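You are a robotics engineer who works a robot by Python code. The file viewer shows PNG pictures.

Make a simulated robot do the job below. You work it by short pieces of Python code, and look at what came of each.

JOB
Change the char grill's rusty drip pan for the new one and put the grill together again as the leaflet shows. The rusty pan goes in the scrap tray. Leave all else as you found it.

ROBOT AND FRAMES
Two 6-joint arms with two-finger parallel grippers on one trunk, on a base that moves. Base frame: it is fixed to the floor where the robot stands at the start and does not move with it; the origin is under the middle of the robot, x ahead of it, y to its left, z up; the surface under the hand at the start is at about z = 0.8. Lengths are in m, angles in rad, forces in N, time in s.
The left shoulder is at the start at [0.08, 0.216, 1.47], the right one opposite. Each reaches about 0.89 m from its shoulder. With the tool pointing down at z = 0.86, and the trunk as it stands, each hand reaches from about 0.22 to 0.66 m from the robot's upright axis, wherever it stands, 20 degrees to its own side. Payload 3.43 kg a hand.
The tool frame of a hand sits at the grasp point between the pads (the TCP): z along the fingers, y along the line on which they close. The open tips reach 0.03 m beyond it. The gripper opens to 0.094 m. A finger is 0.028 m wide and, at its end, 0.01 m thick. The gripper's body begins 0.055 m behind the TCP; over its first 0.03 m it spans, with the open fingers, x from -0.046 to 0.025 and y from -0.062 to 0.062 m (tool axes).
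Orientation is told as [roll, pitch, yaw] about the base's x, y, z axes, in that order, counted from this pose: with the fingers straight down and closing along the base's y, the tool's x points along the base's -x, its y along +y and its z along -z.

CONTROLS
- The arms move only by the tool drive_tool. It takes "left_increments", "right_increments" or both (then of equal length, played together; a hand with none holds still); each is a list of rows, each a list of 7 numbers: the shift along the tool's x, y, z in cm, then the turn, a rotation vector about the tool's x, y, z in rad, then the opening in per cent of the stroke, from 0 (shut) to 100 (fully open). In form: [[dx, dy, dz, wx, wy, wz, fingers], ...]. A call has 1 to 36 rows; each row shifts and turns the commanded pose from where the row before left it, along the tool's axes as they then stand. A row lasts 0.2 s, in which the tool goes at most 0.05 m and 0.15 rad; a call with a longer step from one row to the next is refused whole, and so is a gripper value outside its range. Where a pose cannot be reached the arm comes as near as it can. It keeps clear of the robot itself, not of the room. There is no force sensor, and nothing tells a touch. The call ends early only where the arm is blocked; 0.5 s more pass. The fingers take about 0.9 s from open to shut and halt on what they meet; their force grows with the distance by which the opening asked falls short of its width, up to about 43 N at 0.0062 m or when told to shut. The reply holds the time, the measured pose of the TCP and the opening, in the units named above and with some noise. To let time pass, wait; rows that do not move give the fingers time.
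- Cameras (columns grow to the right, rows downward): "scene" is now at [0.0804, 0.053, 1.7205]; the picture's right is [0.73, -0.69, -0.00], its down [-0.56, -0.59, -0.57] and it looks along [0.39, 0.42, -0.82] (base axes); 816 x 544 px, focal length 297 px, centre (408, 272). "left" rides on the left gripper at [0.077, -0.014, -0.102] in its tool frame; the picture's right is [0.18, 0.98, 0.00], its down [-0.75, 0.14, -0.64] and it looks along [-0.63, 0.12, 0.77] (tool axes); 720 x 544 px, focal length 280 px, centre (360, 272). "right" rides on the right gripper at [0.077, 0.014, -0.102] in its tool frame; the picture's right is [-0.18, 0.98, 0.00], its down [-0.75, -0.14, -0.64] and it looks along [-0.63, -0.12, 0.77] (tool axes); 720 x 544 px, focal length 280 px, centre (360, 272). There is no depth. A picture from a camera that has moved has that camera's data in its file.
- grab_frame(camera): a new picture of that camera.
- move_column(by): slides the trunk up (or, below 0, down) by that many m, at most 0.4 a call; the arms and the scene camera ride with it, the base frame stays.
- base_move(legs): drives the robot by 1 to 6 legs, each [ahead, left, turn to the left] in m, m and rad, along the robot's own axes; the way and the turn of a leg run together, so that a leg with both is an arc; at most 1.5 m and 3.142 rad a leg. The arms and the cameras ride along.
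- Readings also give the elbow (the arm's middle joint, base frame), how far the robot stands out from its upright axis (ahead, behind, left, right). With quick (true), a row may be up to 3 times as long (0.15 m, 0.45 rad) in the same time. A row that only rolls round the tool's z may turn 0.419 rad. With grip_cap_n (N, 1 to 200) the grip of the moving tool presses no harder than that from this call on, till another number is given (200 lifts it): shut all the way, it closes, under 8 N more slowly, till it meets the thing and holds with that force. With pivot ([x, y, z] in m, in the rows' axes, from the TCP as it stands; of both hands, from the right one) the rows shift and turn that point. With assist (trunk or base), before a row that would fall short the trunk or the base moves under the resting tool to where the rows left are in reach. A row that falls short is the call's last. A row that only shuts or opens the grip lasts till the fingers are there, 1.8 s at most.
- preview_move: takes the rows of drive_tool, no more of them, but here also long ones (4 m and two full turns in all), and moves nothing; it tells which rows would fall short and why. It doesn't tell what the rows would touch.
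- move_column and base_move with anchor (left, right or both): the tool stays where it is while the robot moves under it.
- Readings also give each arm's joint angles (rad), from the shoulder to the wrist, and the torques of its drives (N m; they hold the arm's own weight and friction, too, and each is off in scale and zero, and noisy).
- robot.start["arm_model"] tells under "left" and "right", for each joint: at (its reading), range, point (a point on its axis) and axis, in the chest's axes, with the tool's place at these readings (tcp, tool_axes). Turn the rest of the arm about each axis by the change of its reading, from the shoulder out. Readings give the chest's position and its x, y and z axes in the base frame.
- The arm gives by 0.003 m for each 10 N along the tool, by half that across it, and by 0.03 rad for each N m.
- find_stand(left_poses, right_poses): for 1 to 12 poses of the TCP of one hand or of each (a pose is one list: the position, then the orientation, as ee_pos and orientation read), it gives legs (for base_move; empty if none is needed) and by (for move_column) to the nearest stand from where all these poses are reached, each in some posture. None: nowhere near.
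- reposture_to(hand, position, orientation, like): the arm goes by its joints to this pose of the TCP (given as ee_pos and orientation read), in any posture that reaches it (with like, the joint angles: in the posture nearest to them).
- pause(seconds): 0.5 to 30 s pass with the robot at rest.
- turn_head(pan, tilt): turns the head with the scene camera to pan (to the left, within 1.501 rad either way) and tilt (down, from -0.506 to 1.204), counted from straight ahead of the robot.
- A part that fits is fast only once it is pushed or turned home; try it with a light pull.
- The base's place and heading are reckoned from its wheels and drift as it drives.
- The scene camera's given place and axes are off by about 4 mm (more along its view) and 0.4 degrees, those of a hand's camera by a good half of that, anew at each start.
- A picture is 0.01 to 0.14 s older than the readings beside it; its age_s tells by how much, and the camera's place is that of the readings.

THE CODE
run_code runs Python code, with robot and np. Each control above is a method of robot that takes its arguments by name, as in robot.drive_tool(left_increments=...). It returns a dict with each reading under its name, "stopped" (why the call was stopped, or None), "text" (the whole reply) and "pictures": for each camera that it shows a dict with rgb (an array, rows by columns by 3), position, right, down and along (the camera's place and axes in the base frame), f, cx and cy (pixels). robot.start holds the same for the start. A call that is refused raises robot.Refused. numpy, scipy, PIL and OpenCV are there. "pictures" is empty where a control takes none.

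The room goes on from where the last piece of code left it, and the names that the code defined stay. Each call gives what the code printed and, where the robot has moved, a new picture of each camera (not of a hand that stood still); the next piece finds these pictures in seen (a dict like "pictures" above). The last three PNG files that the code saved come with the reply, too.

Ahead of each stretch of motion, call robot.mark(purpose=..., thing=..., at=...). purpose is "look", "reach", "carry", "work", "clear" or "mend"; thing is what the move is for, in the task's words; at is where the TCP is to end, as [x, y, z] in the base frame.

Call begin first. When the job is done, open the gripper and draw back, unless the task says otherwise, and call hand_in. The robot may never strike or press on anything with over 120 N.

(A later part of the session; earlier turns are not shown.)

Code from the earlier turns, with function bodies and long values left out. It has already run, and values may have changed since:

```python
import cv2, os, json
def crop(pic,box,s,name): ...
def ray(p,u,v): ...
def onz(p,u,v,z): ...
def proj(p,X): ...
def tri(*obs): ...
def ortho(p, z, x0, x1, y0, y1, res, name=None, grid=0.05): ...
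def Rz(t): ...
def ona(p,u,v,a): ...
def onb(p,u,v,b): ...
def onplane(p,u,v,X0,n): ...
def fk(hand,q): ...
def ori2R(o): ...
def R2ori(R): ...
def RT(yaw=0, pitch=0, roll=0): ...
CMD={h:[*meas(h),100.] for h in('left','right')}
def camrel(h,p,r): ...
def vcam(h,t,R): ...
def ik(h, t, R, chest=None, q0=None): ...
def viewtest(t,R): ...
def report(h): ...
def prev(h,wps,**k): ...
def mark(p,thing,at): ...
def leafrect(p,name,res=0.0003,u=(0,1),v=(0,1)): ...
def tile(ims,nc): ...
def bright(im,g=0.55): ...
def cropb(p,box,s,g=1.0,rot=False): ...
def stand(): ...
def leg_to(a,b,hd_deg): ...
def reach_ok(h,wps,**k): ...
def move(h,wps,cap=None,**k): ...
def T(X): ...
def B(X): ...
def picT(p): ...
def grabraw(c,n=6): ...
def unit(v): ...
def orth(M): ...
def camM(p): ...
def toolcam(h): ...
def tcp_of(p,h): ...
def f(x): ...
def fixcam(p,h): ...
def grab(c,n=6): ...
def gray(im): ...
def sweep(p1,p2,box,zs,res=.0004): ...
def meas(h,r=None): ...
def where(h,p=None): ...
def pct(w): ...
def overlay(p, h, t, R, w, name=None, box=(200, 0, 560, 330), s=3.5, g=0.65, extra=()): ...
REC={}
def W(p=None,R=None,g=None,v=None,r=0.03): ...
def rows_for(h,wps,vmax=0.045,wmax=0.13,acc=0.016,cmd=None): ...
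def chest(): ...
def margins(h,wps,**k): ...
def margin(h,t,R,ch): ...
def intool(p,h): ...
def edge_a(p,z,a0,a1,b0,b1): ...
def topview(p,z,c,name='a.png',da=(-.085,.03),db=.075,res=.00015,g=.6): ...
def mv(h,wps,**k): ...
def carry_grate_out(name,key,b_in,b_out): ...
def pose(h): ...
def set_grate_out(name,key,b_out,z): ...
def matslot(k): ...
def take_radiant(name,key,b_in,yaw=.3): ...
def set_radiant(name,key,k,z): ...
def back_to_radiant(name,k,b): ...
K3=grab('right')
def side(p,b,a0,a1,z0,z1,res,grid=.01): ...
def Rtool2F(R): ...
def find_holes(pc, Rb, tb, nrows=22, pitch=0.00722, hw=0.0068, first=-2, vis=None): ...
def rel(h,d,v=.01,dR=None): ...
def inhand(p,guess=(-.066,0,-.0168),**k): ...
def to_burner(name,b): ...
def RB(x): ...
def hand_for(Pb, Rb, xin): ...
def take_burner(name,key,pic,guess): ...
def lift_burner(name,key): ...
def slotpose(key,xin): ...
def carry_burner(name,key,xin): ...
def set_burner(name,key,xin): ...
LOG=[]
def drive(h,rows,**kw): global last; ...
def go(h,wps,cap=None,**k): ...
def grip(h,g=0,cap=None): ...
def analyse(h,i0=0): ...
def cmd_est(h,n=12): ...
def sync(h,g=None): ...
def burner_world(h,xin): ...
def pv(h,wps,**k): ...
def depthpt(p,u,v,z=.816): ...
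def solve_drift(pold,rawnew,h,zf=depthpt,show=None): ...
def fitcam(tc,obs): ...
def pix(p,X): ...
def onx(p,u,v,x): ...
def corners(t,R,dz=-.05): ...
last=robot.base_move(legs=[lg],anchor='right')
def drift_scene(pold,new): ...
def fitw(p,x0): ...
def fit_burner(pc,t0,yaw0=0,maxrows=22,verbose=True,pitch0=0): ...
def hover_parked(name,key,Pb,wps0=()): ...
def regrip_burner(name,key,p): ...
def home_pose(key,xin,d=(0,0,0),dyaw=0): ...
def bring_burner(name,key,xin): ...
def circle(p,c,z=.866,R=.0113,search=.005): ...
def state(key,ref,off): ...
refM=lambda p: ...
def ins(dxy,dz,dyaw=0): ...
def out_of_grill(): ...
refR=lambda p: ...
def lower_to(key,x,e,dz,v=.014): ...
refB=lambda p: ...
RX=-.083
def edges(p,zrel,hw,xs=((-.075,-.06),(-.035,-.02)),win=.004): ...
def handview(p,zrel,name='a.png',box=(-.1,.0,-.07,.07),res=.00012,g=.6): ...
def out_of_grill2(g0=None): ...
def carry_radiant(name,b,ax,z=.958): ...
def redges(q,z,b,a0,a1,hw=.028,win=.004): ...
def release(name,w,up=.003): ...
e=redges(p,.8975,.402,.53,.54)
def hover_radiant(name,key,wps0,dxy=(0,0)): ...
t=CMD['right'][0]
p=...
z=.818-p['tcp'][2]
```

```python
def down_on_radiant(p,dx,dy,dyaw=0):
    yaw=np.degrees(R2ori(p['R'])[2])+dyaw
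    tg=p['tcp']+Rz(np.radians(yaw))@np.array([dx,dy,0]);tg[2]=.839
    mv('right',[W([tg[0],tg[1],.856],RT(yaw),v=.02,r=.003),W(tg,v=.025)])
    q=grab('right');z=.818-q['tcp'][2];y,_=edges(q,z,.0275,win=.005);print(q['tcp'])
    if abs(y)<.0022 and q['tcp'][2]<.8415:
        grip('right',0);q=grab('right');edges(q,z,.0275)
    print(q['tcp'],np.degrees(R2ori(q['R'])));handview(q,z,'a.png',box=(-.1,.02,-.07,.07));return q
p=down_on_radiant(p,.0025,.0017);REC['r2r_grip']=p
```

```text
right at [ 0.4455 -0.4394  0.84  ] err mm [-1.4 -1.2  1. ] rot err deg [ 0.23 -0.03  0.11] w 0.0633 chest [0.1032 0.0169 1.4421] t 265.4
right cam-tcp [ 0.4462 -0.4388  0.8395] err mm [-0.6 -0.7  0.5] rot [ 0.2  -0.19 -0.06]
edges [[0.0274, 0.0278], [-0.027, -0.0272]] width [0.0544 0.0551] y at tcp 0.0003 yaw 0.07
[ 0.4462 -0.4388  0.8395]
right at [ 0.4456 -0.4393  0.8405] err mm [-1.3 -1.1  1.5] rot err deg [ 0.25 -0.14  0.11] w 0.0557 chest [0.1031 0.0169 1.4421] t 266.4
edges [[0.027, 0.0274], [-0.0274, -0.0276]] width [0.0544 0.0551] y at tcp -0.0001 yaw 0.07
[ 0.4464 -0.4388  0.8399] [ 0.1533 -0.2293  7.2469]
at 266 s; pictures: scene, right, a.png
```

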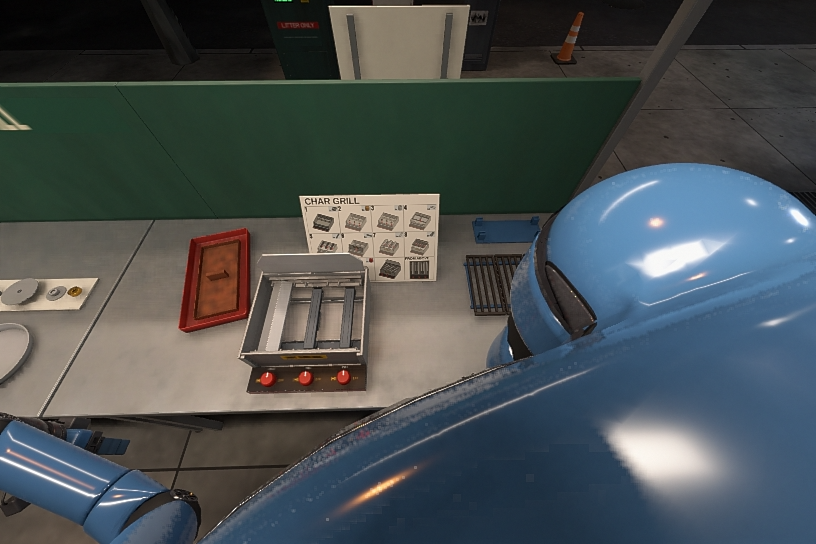

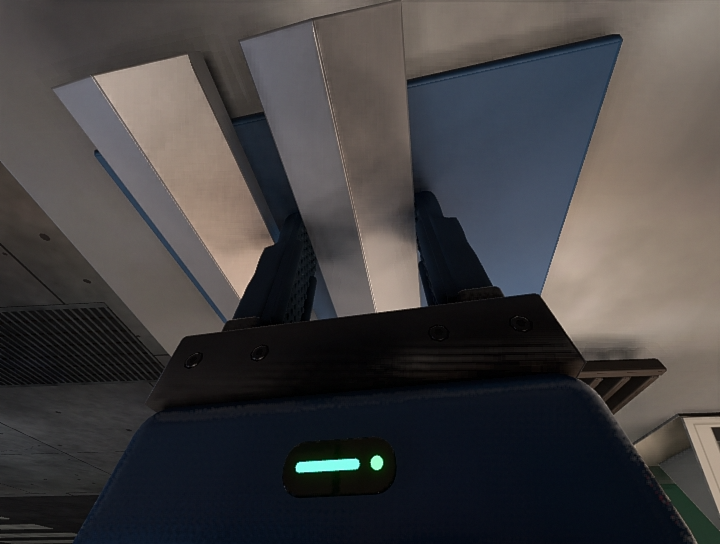

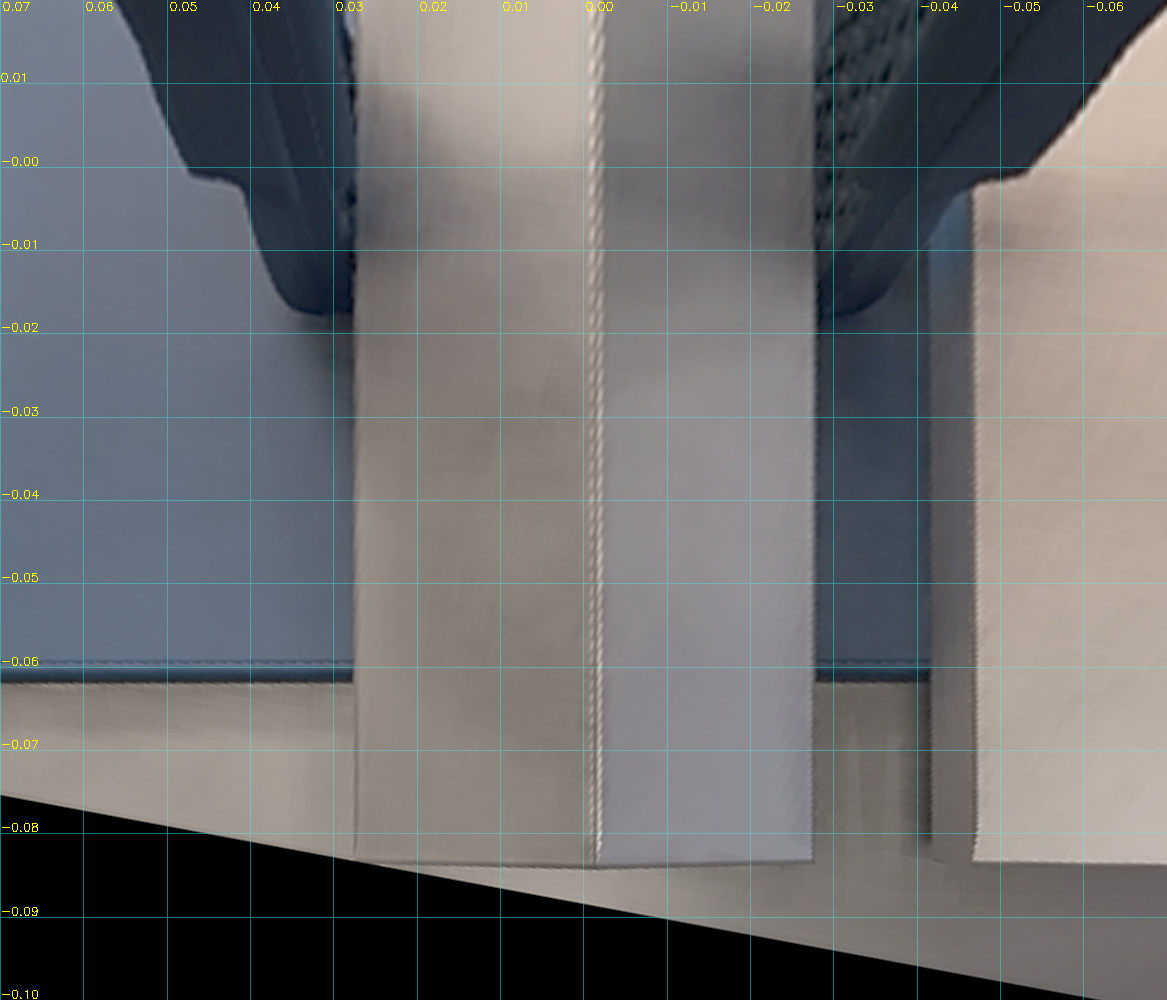

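```python
wps=carry_radiant('middle radiant',.299,.5372,z=.955)
mv('right',wps)
p=grab('right');print(p['tcp'],np.degrees(R2ori(p['R'])));REC['r2r_pre']=p
edges(p,-.022,.0275)
try: fit_burner(p,[.486,.198,.8825])
except Exception as e: print(e)
print(redges(p,.8975,.402,.49,.5))
topview(p,.914,p['tcp'],'b.png',da=(-.11,.02),db=.09)
```

```text
stretch 0.12 wrist [0.39 0.32 0.28 0.27 0.25 0.23 0.2  0.18 0.15 0.13 0.11 0.09 0.07 0.05 0.04 0.04 0.04 0.04 0.06 0.08 0.1  0.12 0.17 0.2 ]
right at [0.5365 0.2988 0.9557] err mm [-0.7 -0.2  0.7] rot err deg [ 0.17  0.17 -0.26] w 0.0557 chest [0.1034 0.0171 1.4421] t 271.8
right cam-tcp [0.5374 0.299  0.9543] err mm [ 0.2  0.  -0.7] rot [ 0.22  0.27 -0.31]
[0.5374 0.299  0.9543] [0.2178 0.2663 0.043 ]
edges [[0.0272, 0.027], [-0.0276, -0.0276]] width [0.0549 0.0545] y at tcp -0.0004 yaw -0.14
burner [0.487  0.1979 0.8806] yaw 0.26 pitch -0.10 n 30 k0 0 rms 0.08
[0.4292 0.3738]
at 272 s; pictures: scene, right, b.png
```

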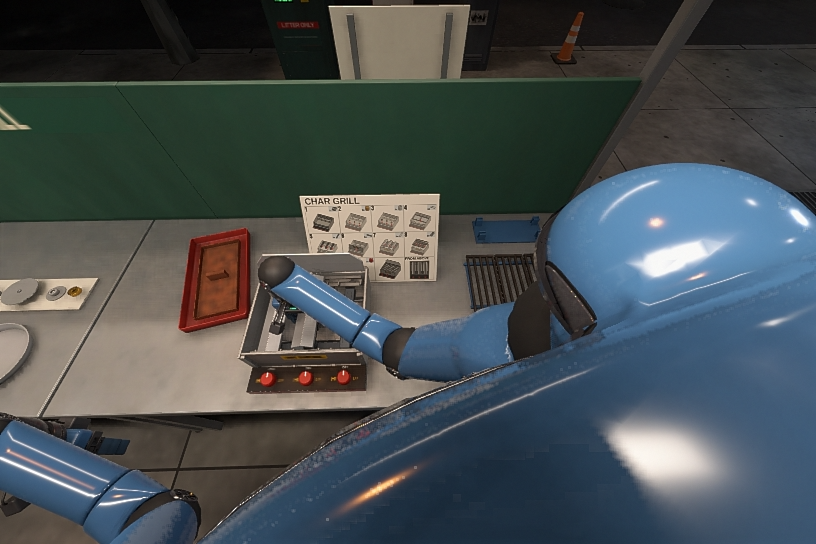

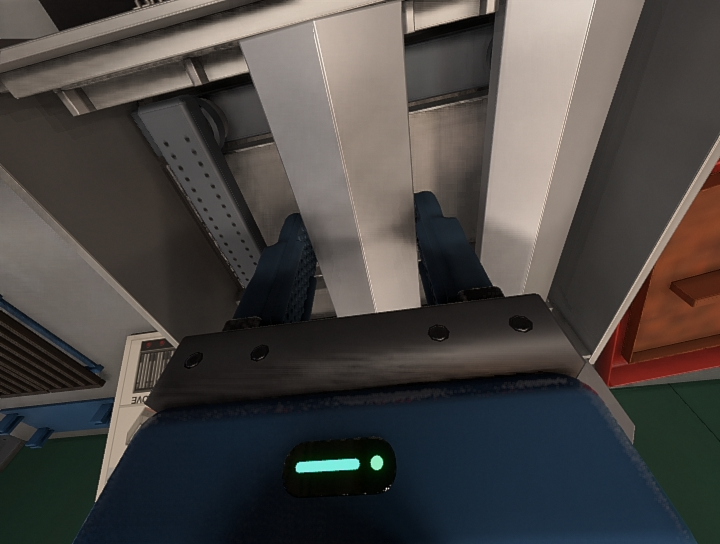

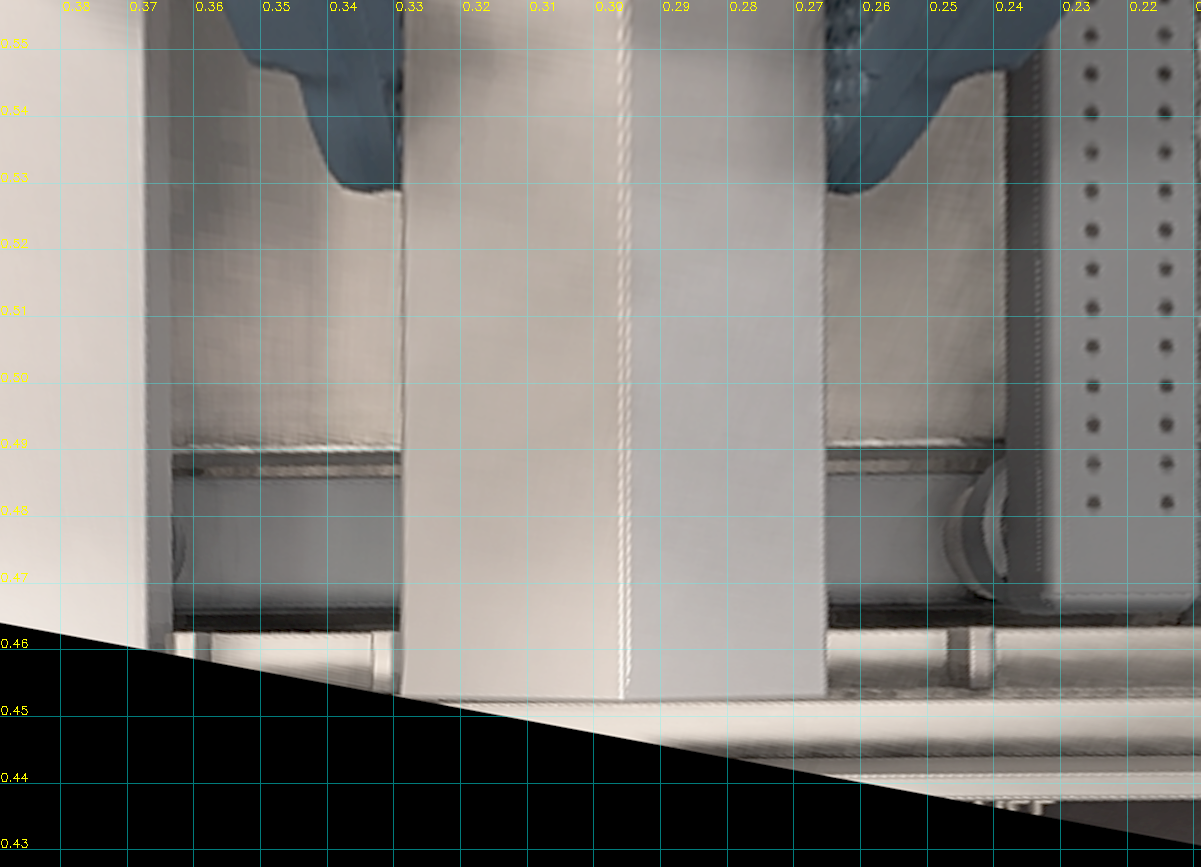

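```python
def lower_radiant(dx,dy,dyaw,ref=None):
    sync('right');t,R,g=CMD['right'];print(t)
    t1=t+[dx,dy,-.003]
    mv('right',[W(t1,Rz(np.radians(dyaw))@R,v=.012,r=.001),W([t1[0],t1[1],.939],v=.015)])
    p=grab('right');print(p['tcp'],np.degrees(R2ori(p['R'])),last['right_joint torques'])
    edges(p,-.022,.0275);handview(p,-.022,'a.png',box=(-.11,.0,-.07,.07));return p
p=lower_radiant(-.0003,.0012,.15)
```

```text
[0.5371 0.2989 0.9554]
right at [0.5383 0.2997 0.9393] err mm [ 1.5 -0.4  0.3] rot err deg [ 0.14 -0.02  0.1 ] w 0.0557 chest [0.1034 0.0172 1.4421] t 272.6
right cam-tcp [0.5392 0.3009 0.9404] err mm [2.4 0.8 1.4] rot [ 0.09 -0.07  0.07]
[0.5392 0.3009 0.9404] [ 0.1184 -0.0498  0.5681] [0.06, 13.83, 0.58, 8.52, 0.23, 0.12, -0.08]
edges [[0.0274, 0.027], [-0.0276, -0.0276]] width [0.0551 0.0545] y at tcp -0.0004 yaw -0.29
at 273 s; pictures: scene, right, a.png
```

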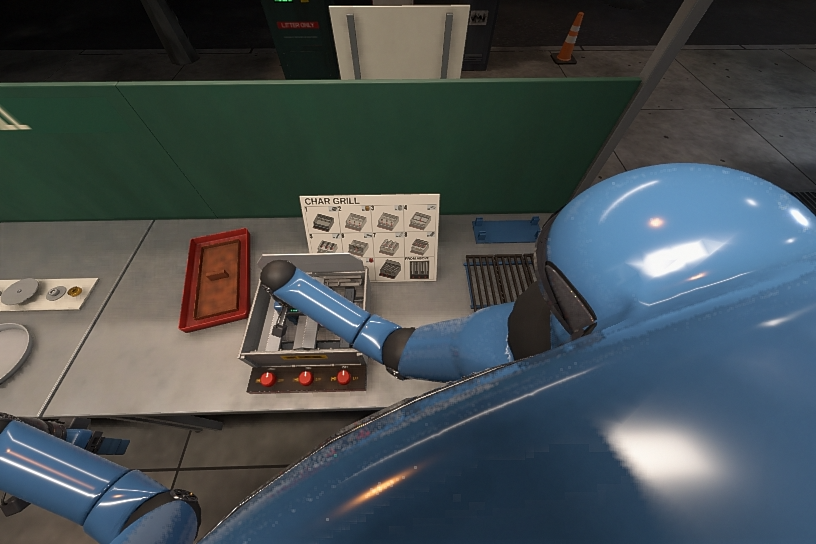

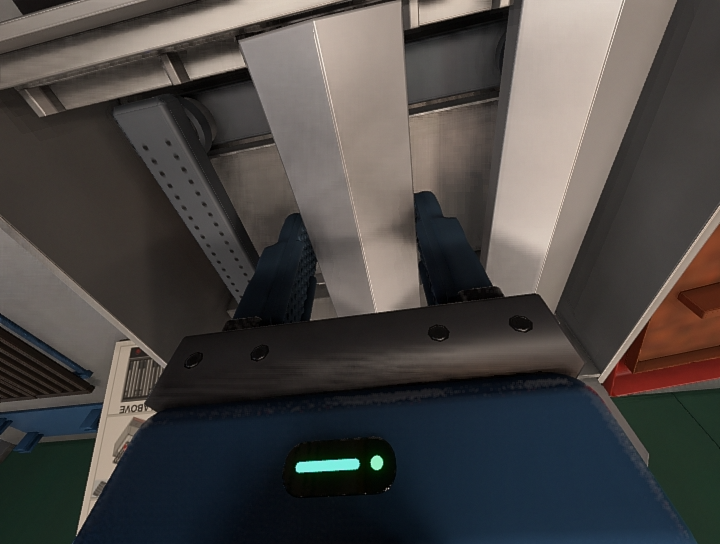

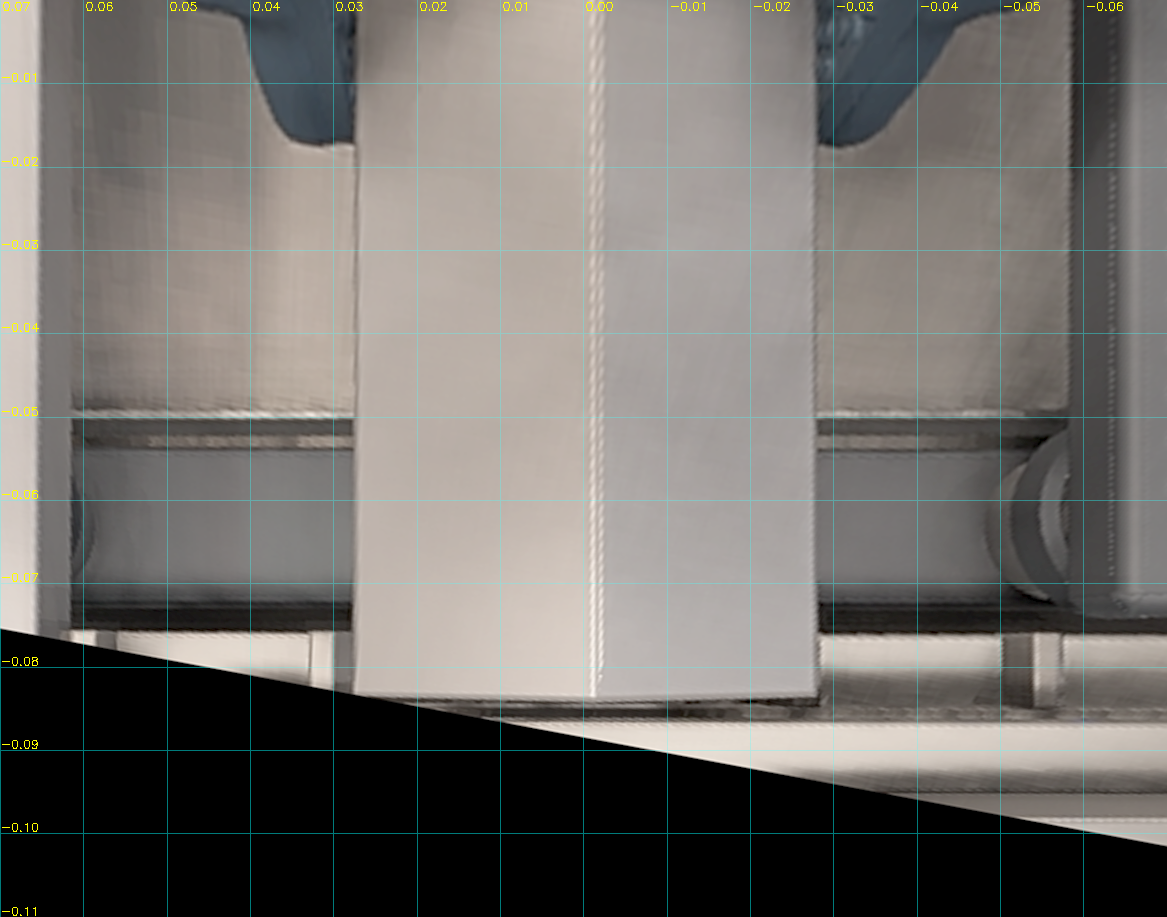

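```python
def seat_radiant(dx,dy,z=.917):
    sync('right');t,R,g=CMD['right'];print(t)
    mv('right',[W([t[0]+dx,t[1]+dy,.927],v=.015,r=.001),W([t[0]+dx,t[1]+dy,z],v=.008)]);LOG[-1]['wt']=.1
    p=grab('right');print(p['tcp'],np.degrees(R2ori(p['R'])),last['right_joint torques'])
    edges(p,-.022,.0275);handview(p,-.022,'a.png',box=(-.11,.0,-.07,.07));return p
p=seat_radiant(-.001,0);REC['r2r_in']=p
for b in(.3,.402):
    e=redges(p,.8975,b,.49,.5);print(e,e[0]-e[1])
fit_burner(p,[.486,.198,.8825])
```

```text
[0.5369 0.3    0.9392]
right at [0.5363 0.2998 0.9213] err mm [ 0.3 -0.2  4.3] rot err deg [ 0.24 -0.14  0.11] w 0.0557 chest [0.1021 0.0151 1.4416] t 273.5
right cam-tcp [0.5368 0.3015 0.9216] err mm [0.8 1.4 4.6] rot [ 0.15 -0.05  0.06]
[0.5368 0.3015 0.9216] [ 0.2033 -0.0297  0.5565] [-0.36, 10.18, 0.44, 6.39, 0.25, 0.45, -0.02]
edges [[0.0274, 0.027], [-0.0276, -0.0274]] width [0.0551 0.0544] y at tcp -0.0004 yaw -0.21
[0.3284 0.273 ] 0.05530000000000007
[0.4313 0.3751] 0.056100000000000094
burner [0.4866 0.1984 0.8823] yaw 0.27 pitch -0.10 n 29 k0 0 rms 0.08
at 273 s; pictures: scene, right, a.png
```

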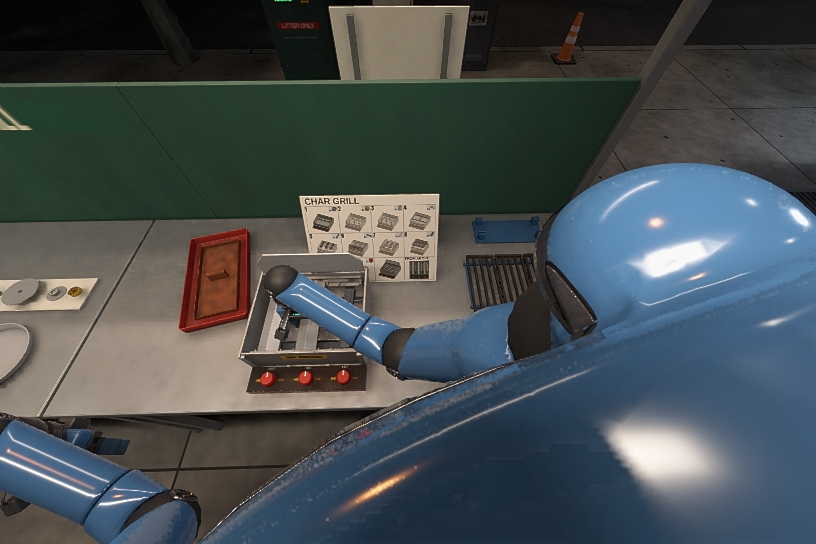

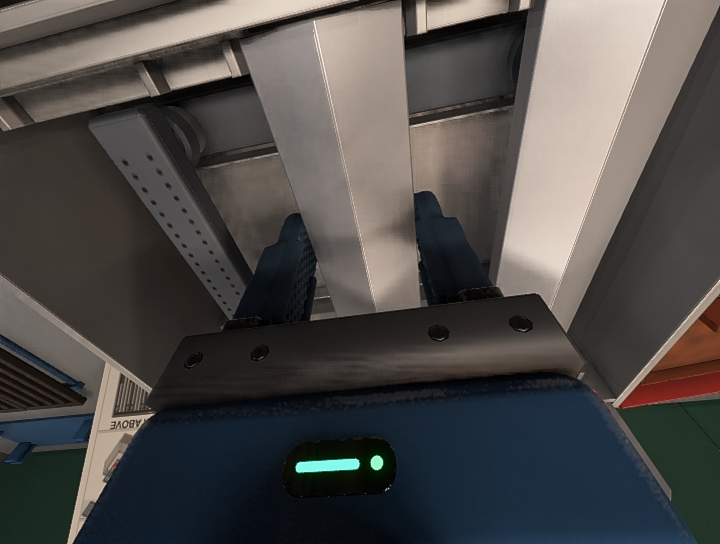

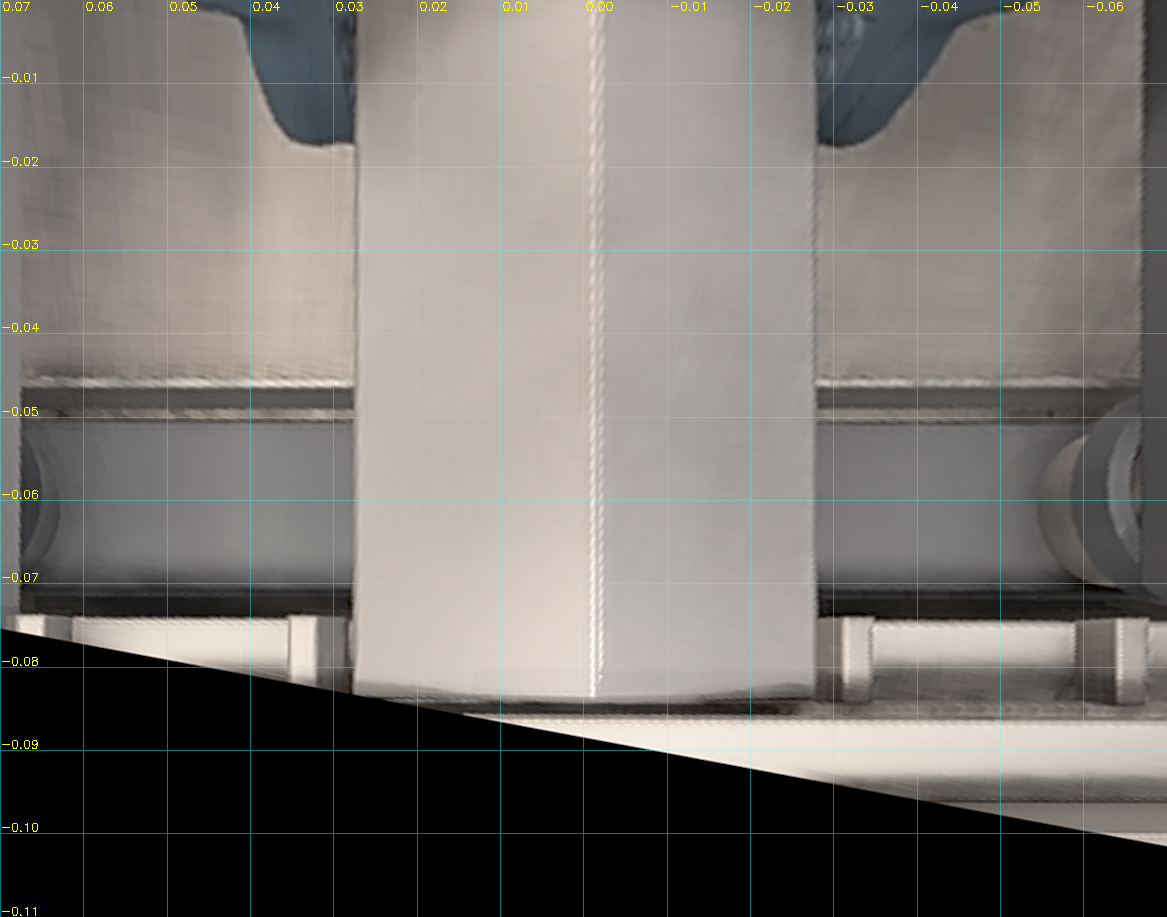

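```python
p=release('middle radiant',.064);REC['r2_home']=p
e=redges(p,.8975,.3,.49,.5);print(p['tcp'],e,e[0]-e[1]);topview(p,.8975,p['tcp'],'b.png',da=(-.11,.04))
sync('right');t=CMD['right'][0]
p=hover_radiant('right radiant','r1',[W([t[0],t[1],.98],v=.08,r=.025),W([.556,.09,.984],RT(0,4,5),r=.04),W([.61,-.08,.955],RT(1,3,3),r=.06)],dxy=(.002,.001))
print(p['tcp'],np.degrees(R2ori(p['R'])))
z=.818-p['tcp'][2];edges(p,z,.0275,win=.006);handview(p,z,'a.png',box=(-.1,.02,-.07,.07))
```

```text
right at [0.5365 0.3006 0.9188] err mm [ 0.6  0.6 -1.3] rot err deg [ 0.11 -0.14  0.11] w 0.0636 chest [0.103  0.0162 1.4419] t 274.5
[0.5371 0.3006 0.9196] [0.327  0.2715] 0.05540000000000006
stretch 0.109 wrist [0.26 0.19 0.12 0.1  0.08 0.07 0.07 0.08 0.09 0.1  0.11 0.12 0.12 0.13 0.15 0.16 0.18 0.2  0.21 0.23 0.26 0.29 0.31 0.36 0.4 ]
right at [ 0.4568 -0.5152  0.8665] err mm [ 1.7 -0.5  2.5] rot err deg [-0.05 -0.06  0.08] w 0.0636 chest [0.1032 0.0157 1.442 ] t 279.8
right cam-tcp [ 0.4562 -0.5148  0.8668] err mm [ 1.  -0.1  2.8] rot [-0.02 -0.04  0.2 ]
[ 0.4562 -0.5148  0.8668] [-0.0292 -0.0378  7.9959]
edges [[0.0298, 0.0292], [-0.0252, -0.0255]] width [0.055  0.0547] y at tcp 0.0015 yaw -0.64
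at 280 s; pictures: scene, right, b.png, a.png
```

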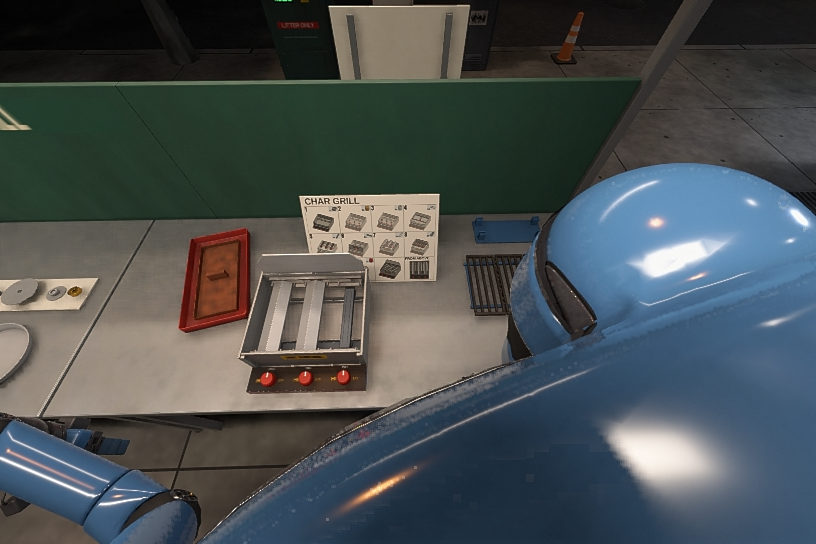

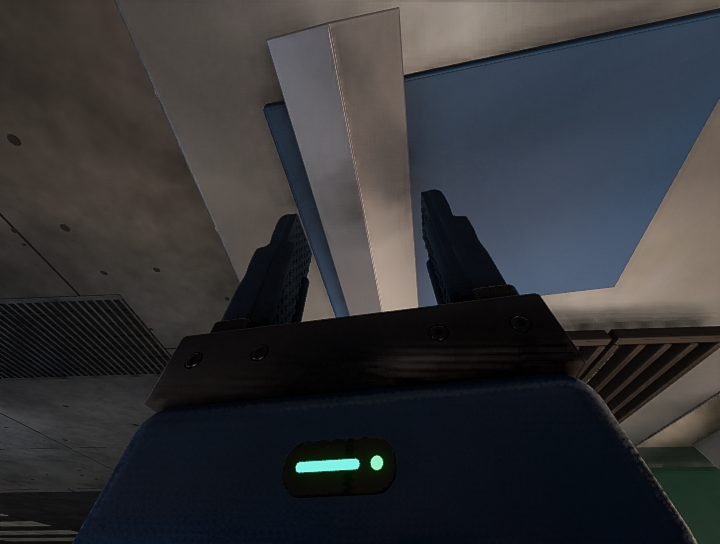

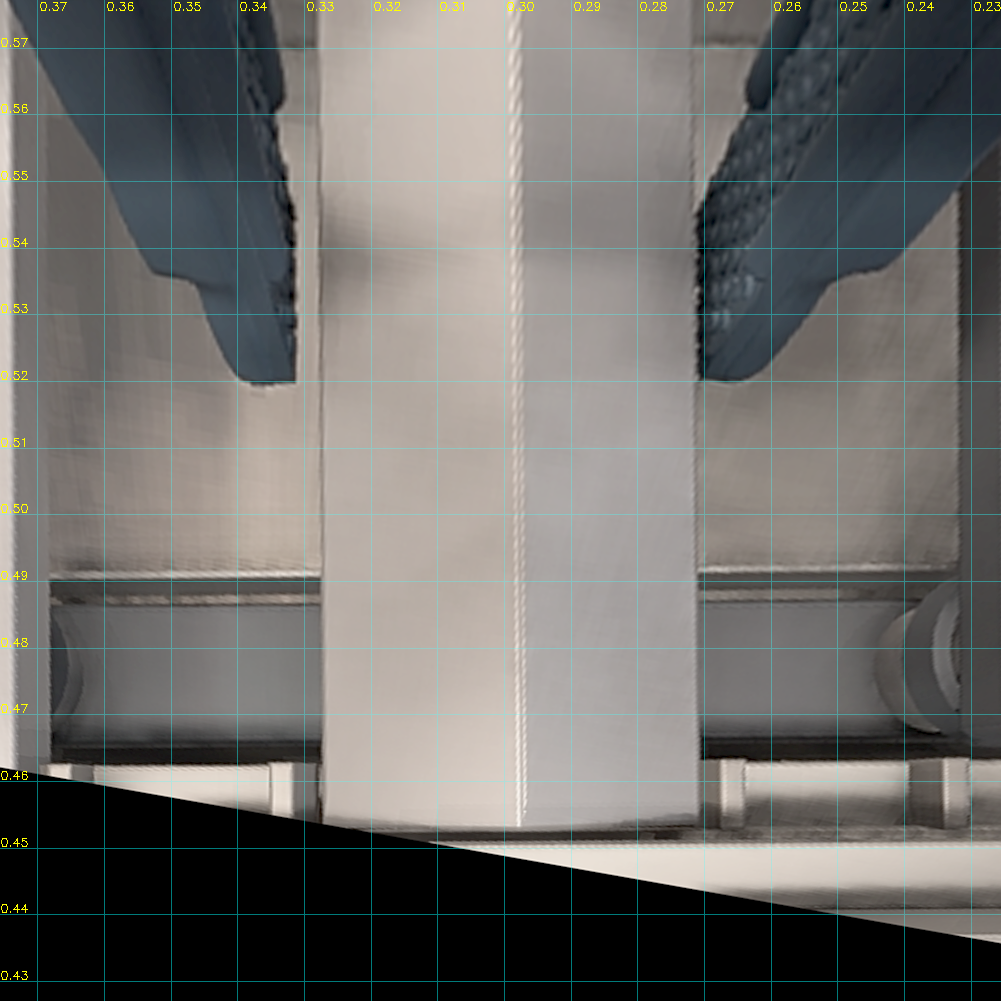

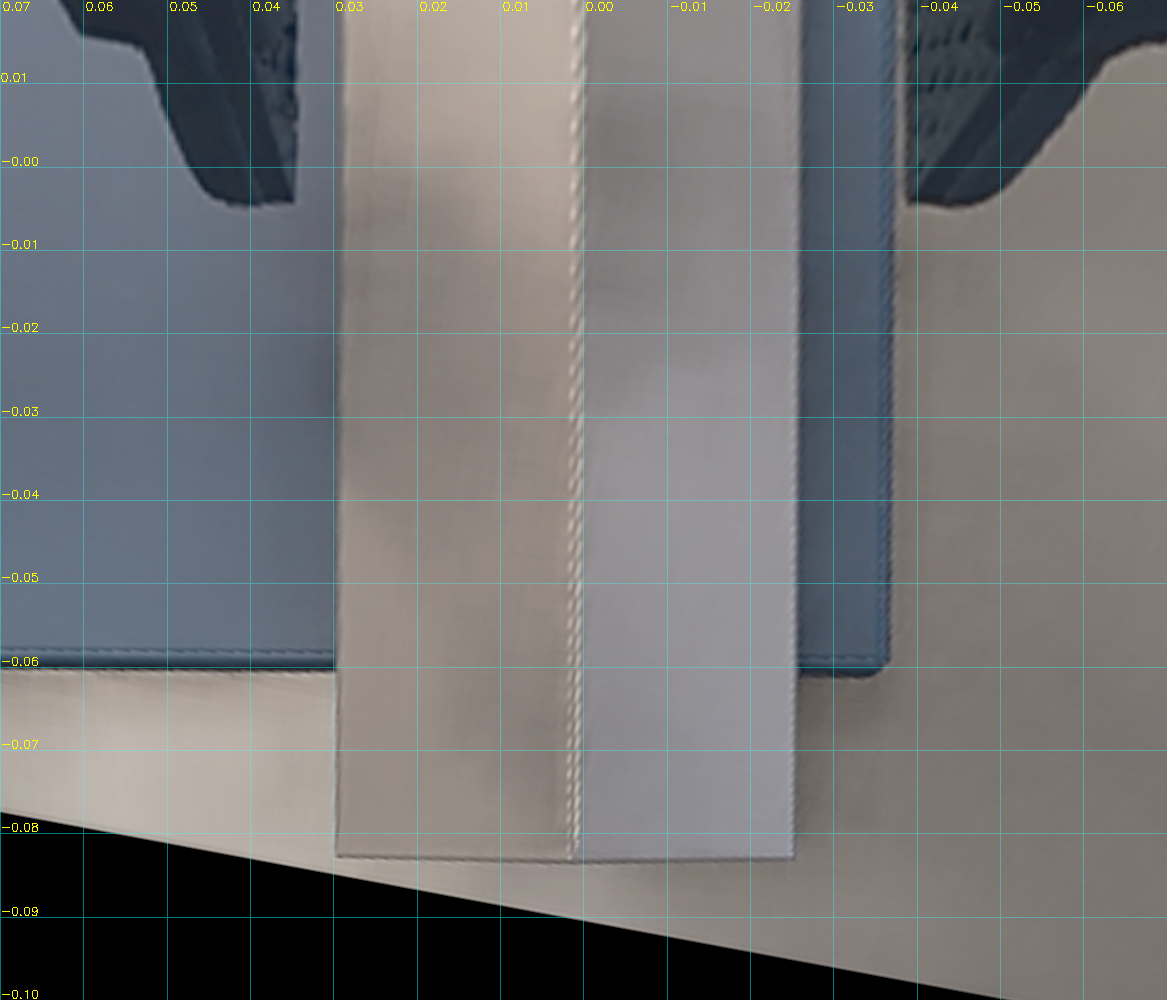

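```python
p=down_on_radiant(p,.0005,.0015,-.6);REC['r1r_grip']=p
```

```text
right at [ 0.4565 -0.5141  0.8406] err mm [ 0.  -0.8  1.6] rot err deg [-0.06 -0.01  0.08] w 0.0636 chest [0.103 0.016 1.442] t 280.8
right cam-tcp [ 0.4569 -0.5134  0.8392] err mm [ 0.4 -0.1  0.2] rot [-0.08 -0.12 -0.04]
edges [[0.0286, 0.0288], [-0.0254, -0.0256]] width [0.0541 0.0543] y at tcp 0.0016 yaw 0.00
[ 0.4569 -0.5134  0.8392]
right at [ 0.4569 -0.5142  0.8405] err mm [ 0.4 -0.9  1.5] rot err deg [-0.02  0.17 -0.03] w 0.0557 chest [0.1031 0.0157 1.4419] t 282.1
edges [[0.0272, 0.0272], [-0.0274, -0.0274]] width [0.0546 0.0547] y at tcp -0.0001 yaw 0.07
[ 0.4573 -0.5133  0.839 ] [-0.0763 -0.0318  7.3486]
at 282 s; pictures: scene, right, a.png
```

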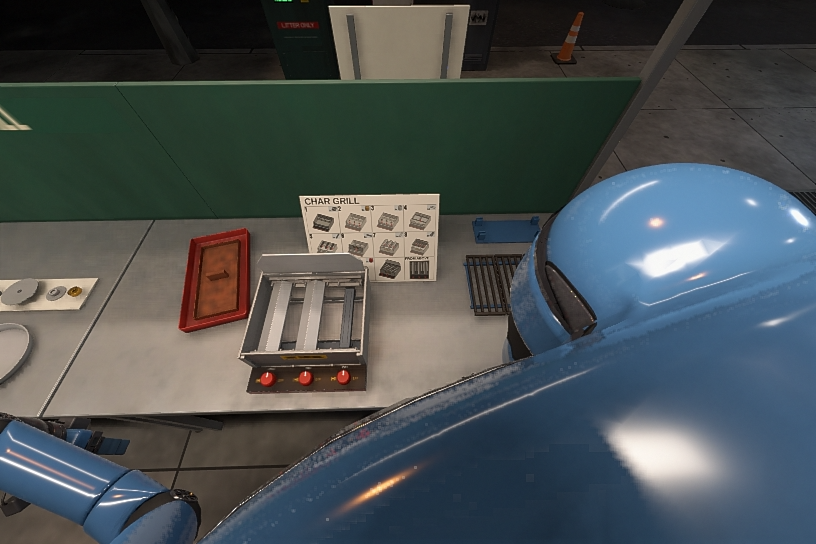

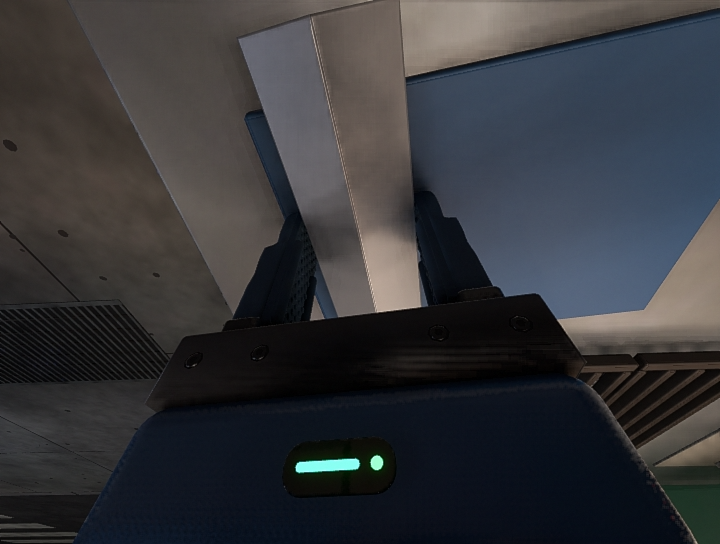

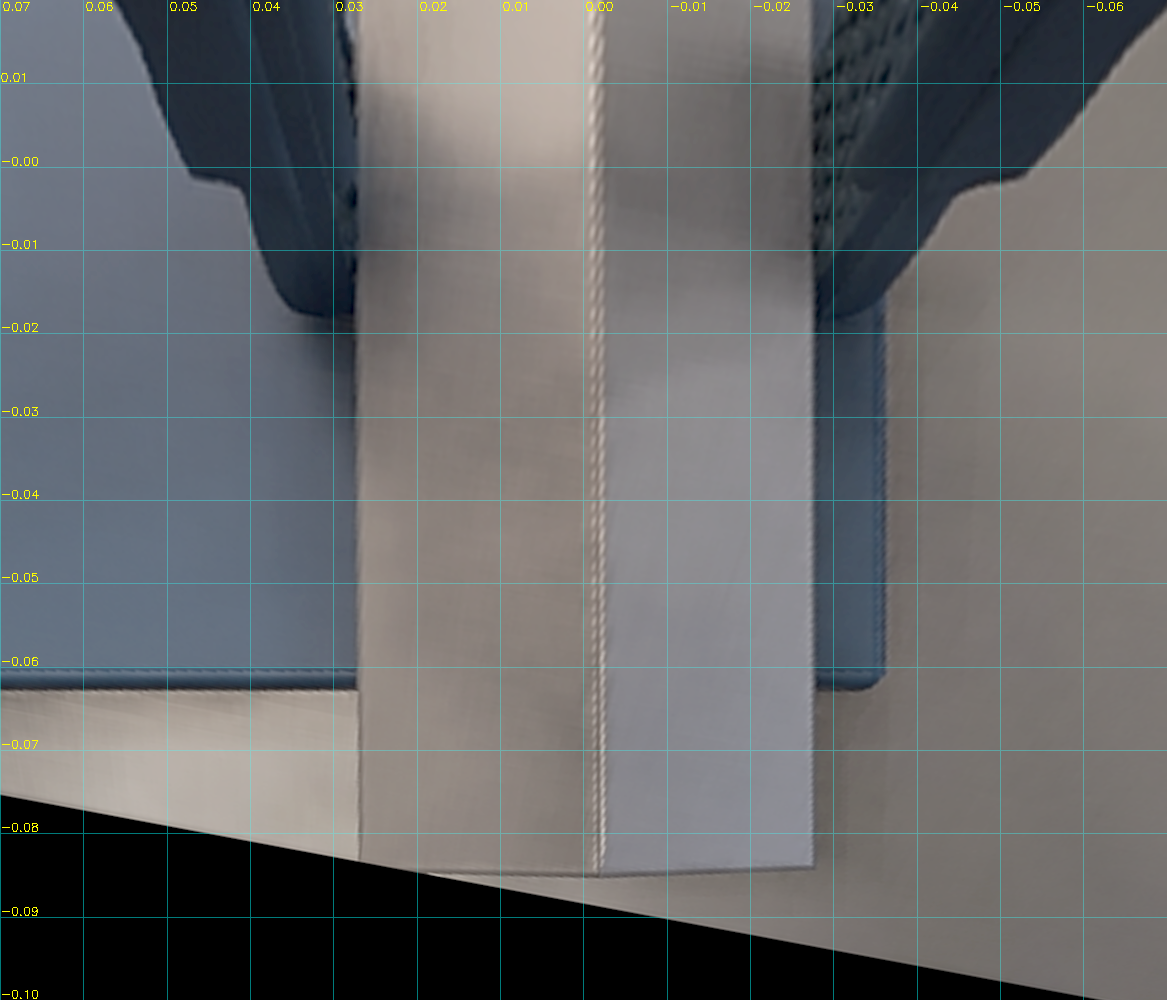

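```python
wps=carry_radiant('right radiant',.1988,.5378,z=.955)
mv('right',wps)
p=grab('right');print(p['tcp'],np.degrees(R2ori(p['R'])));REC['r1r_pre']=p
edges(p,-.022,.0275)
print(redges(p,.8975,.3,.49,.5))
topview(p,.914,p['tcp'],'b.png',da=(-.11,.02),db=.09)
```

```text
stretch 0.111 wrist [0.43 0.36 0.32 0.3  0.27 0.24 0.22 0.21 0.18 0.16 0.13 0.11 0.09 0.07 0.06 0.04 0.04 0.04 0.05 0.06 0.07 0.09 0.1 ]
right at [0.5383 0.2011 0.9529] err mm [ 0.5  2.3 -2.1] rot err deg [-0.06 -0.11 -0.15] w 0.0557 chest [0.1031 0.0161 1.442 ] t 287.2
right cam-tcp [0.5387 0.1996 0.9528] err mm [ 0.9  0.8 -2.2] rot [ 0.02 -0.17 -0.2 ]
[0.5387 0.1996 0.9528] [ 0.0178 -0.1651  0.1526]
edges [[0.027, 0.0268], [-0.028, -0.0278]] width [0.0549 0.0545] y at tcp -0.0005 yaw -0.00
[0.3283 0.2718]
at 287 s; pictures: scene, right, b.png
```

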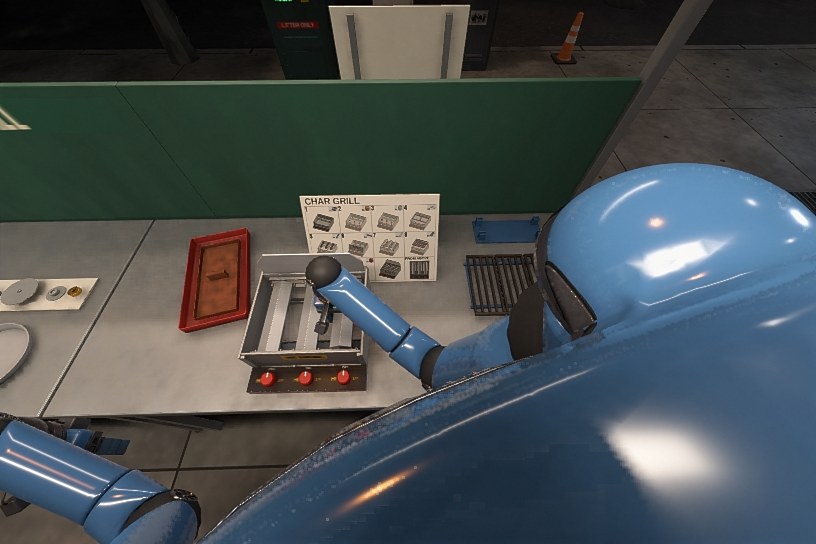

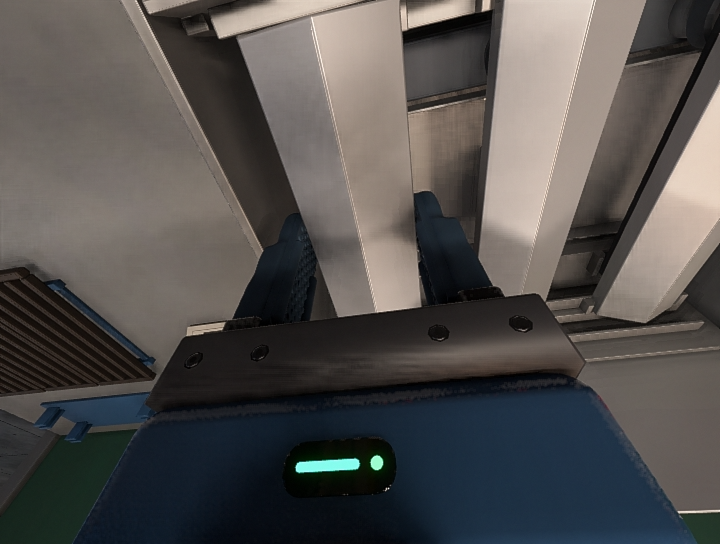

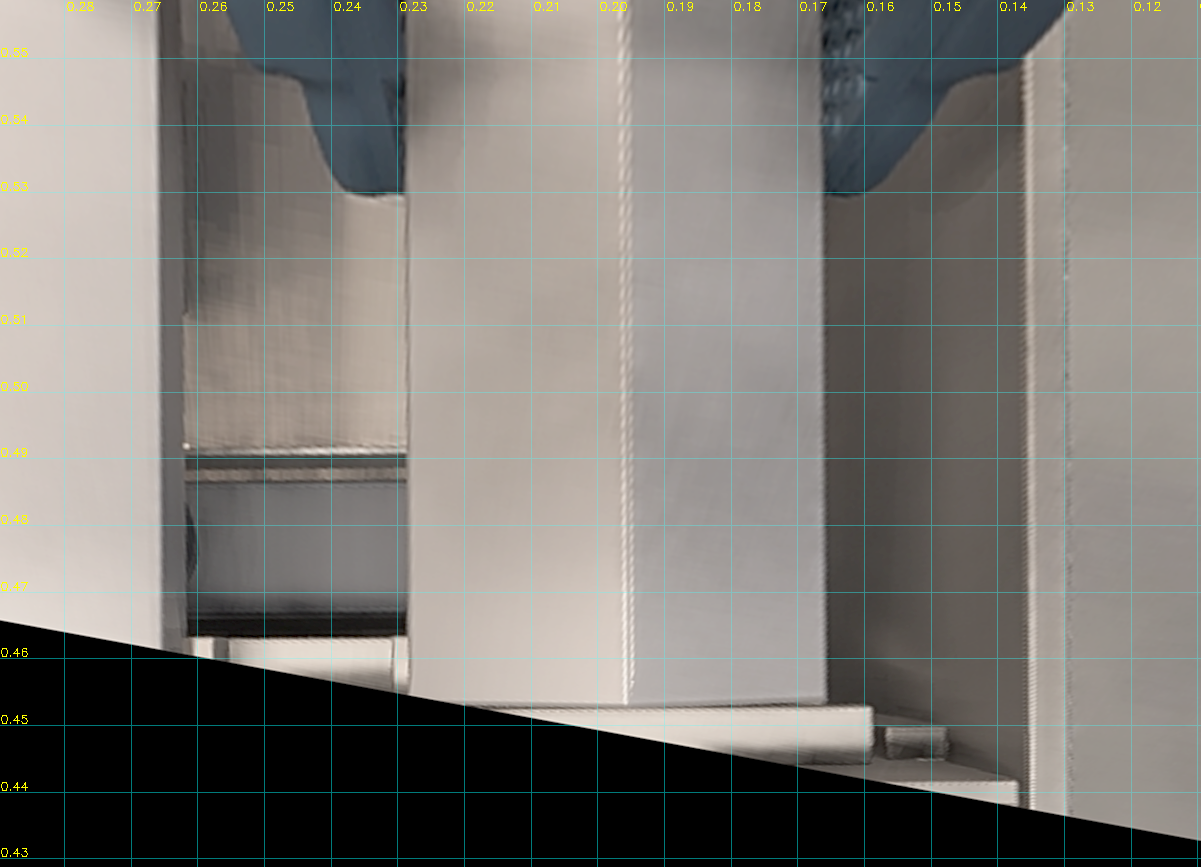

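```python
p=lower_radiant(0,0,.05)
```

```text
[0.5379 0.1991 0.9543]
right at [0.5387 0.2004 0.9385] err mm [ 0.8  1.3 -0.5] rot err deg [-0.01 -0.1  -0.19] w 0.0557 chest [0.1032 0.0162 1.442 ] t 288.0
right cam-tcp [0.5403 0.2005 0.9379] err mm [ 2.5  1.5 -1.1] rot [-0.07 -0.12 -0.17]
[0.5403 0.2005 0.9379] [-0.111  -0.1336  0.2175] [0.23, 9.46, 0.6, 9.19, 0.14, 0.25, -0.01]
edges [[0.027, 0.0268], [-0.028, -0.0278]] width [0.0551 0.0545] y at tcp -0.0005 yaw -0.00
at 288 s; pictures: scene, right, a.png
```

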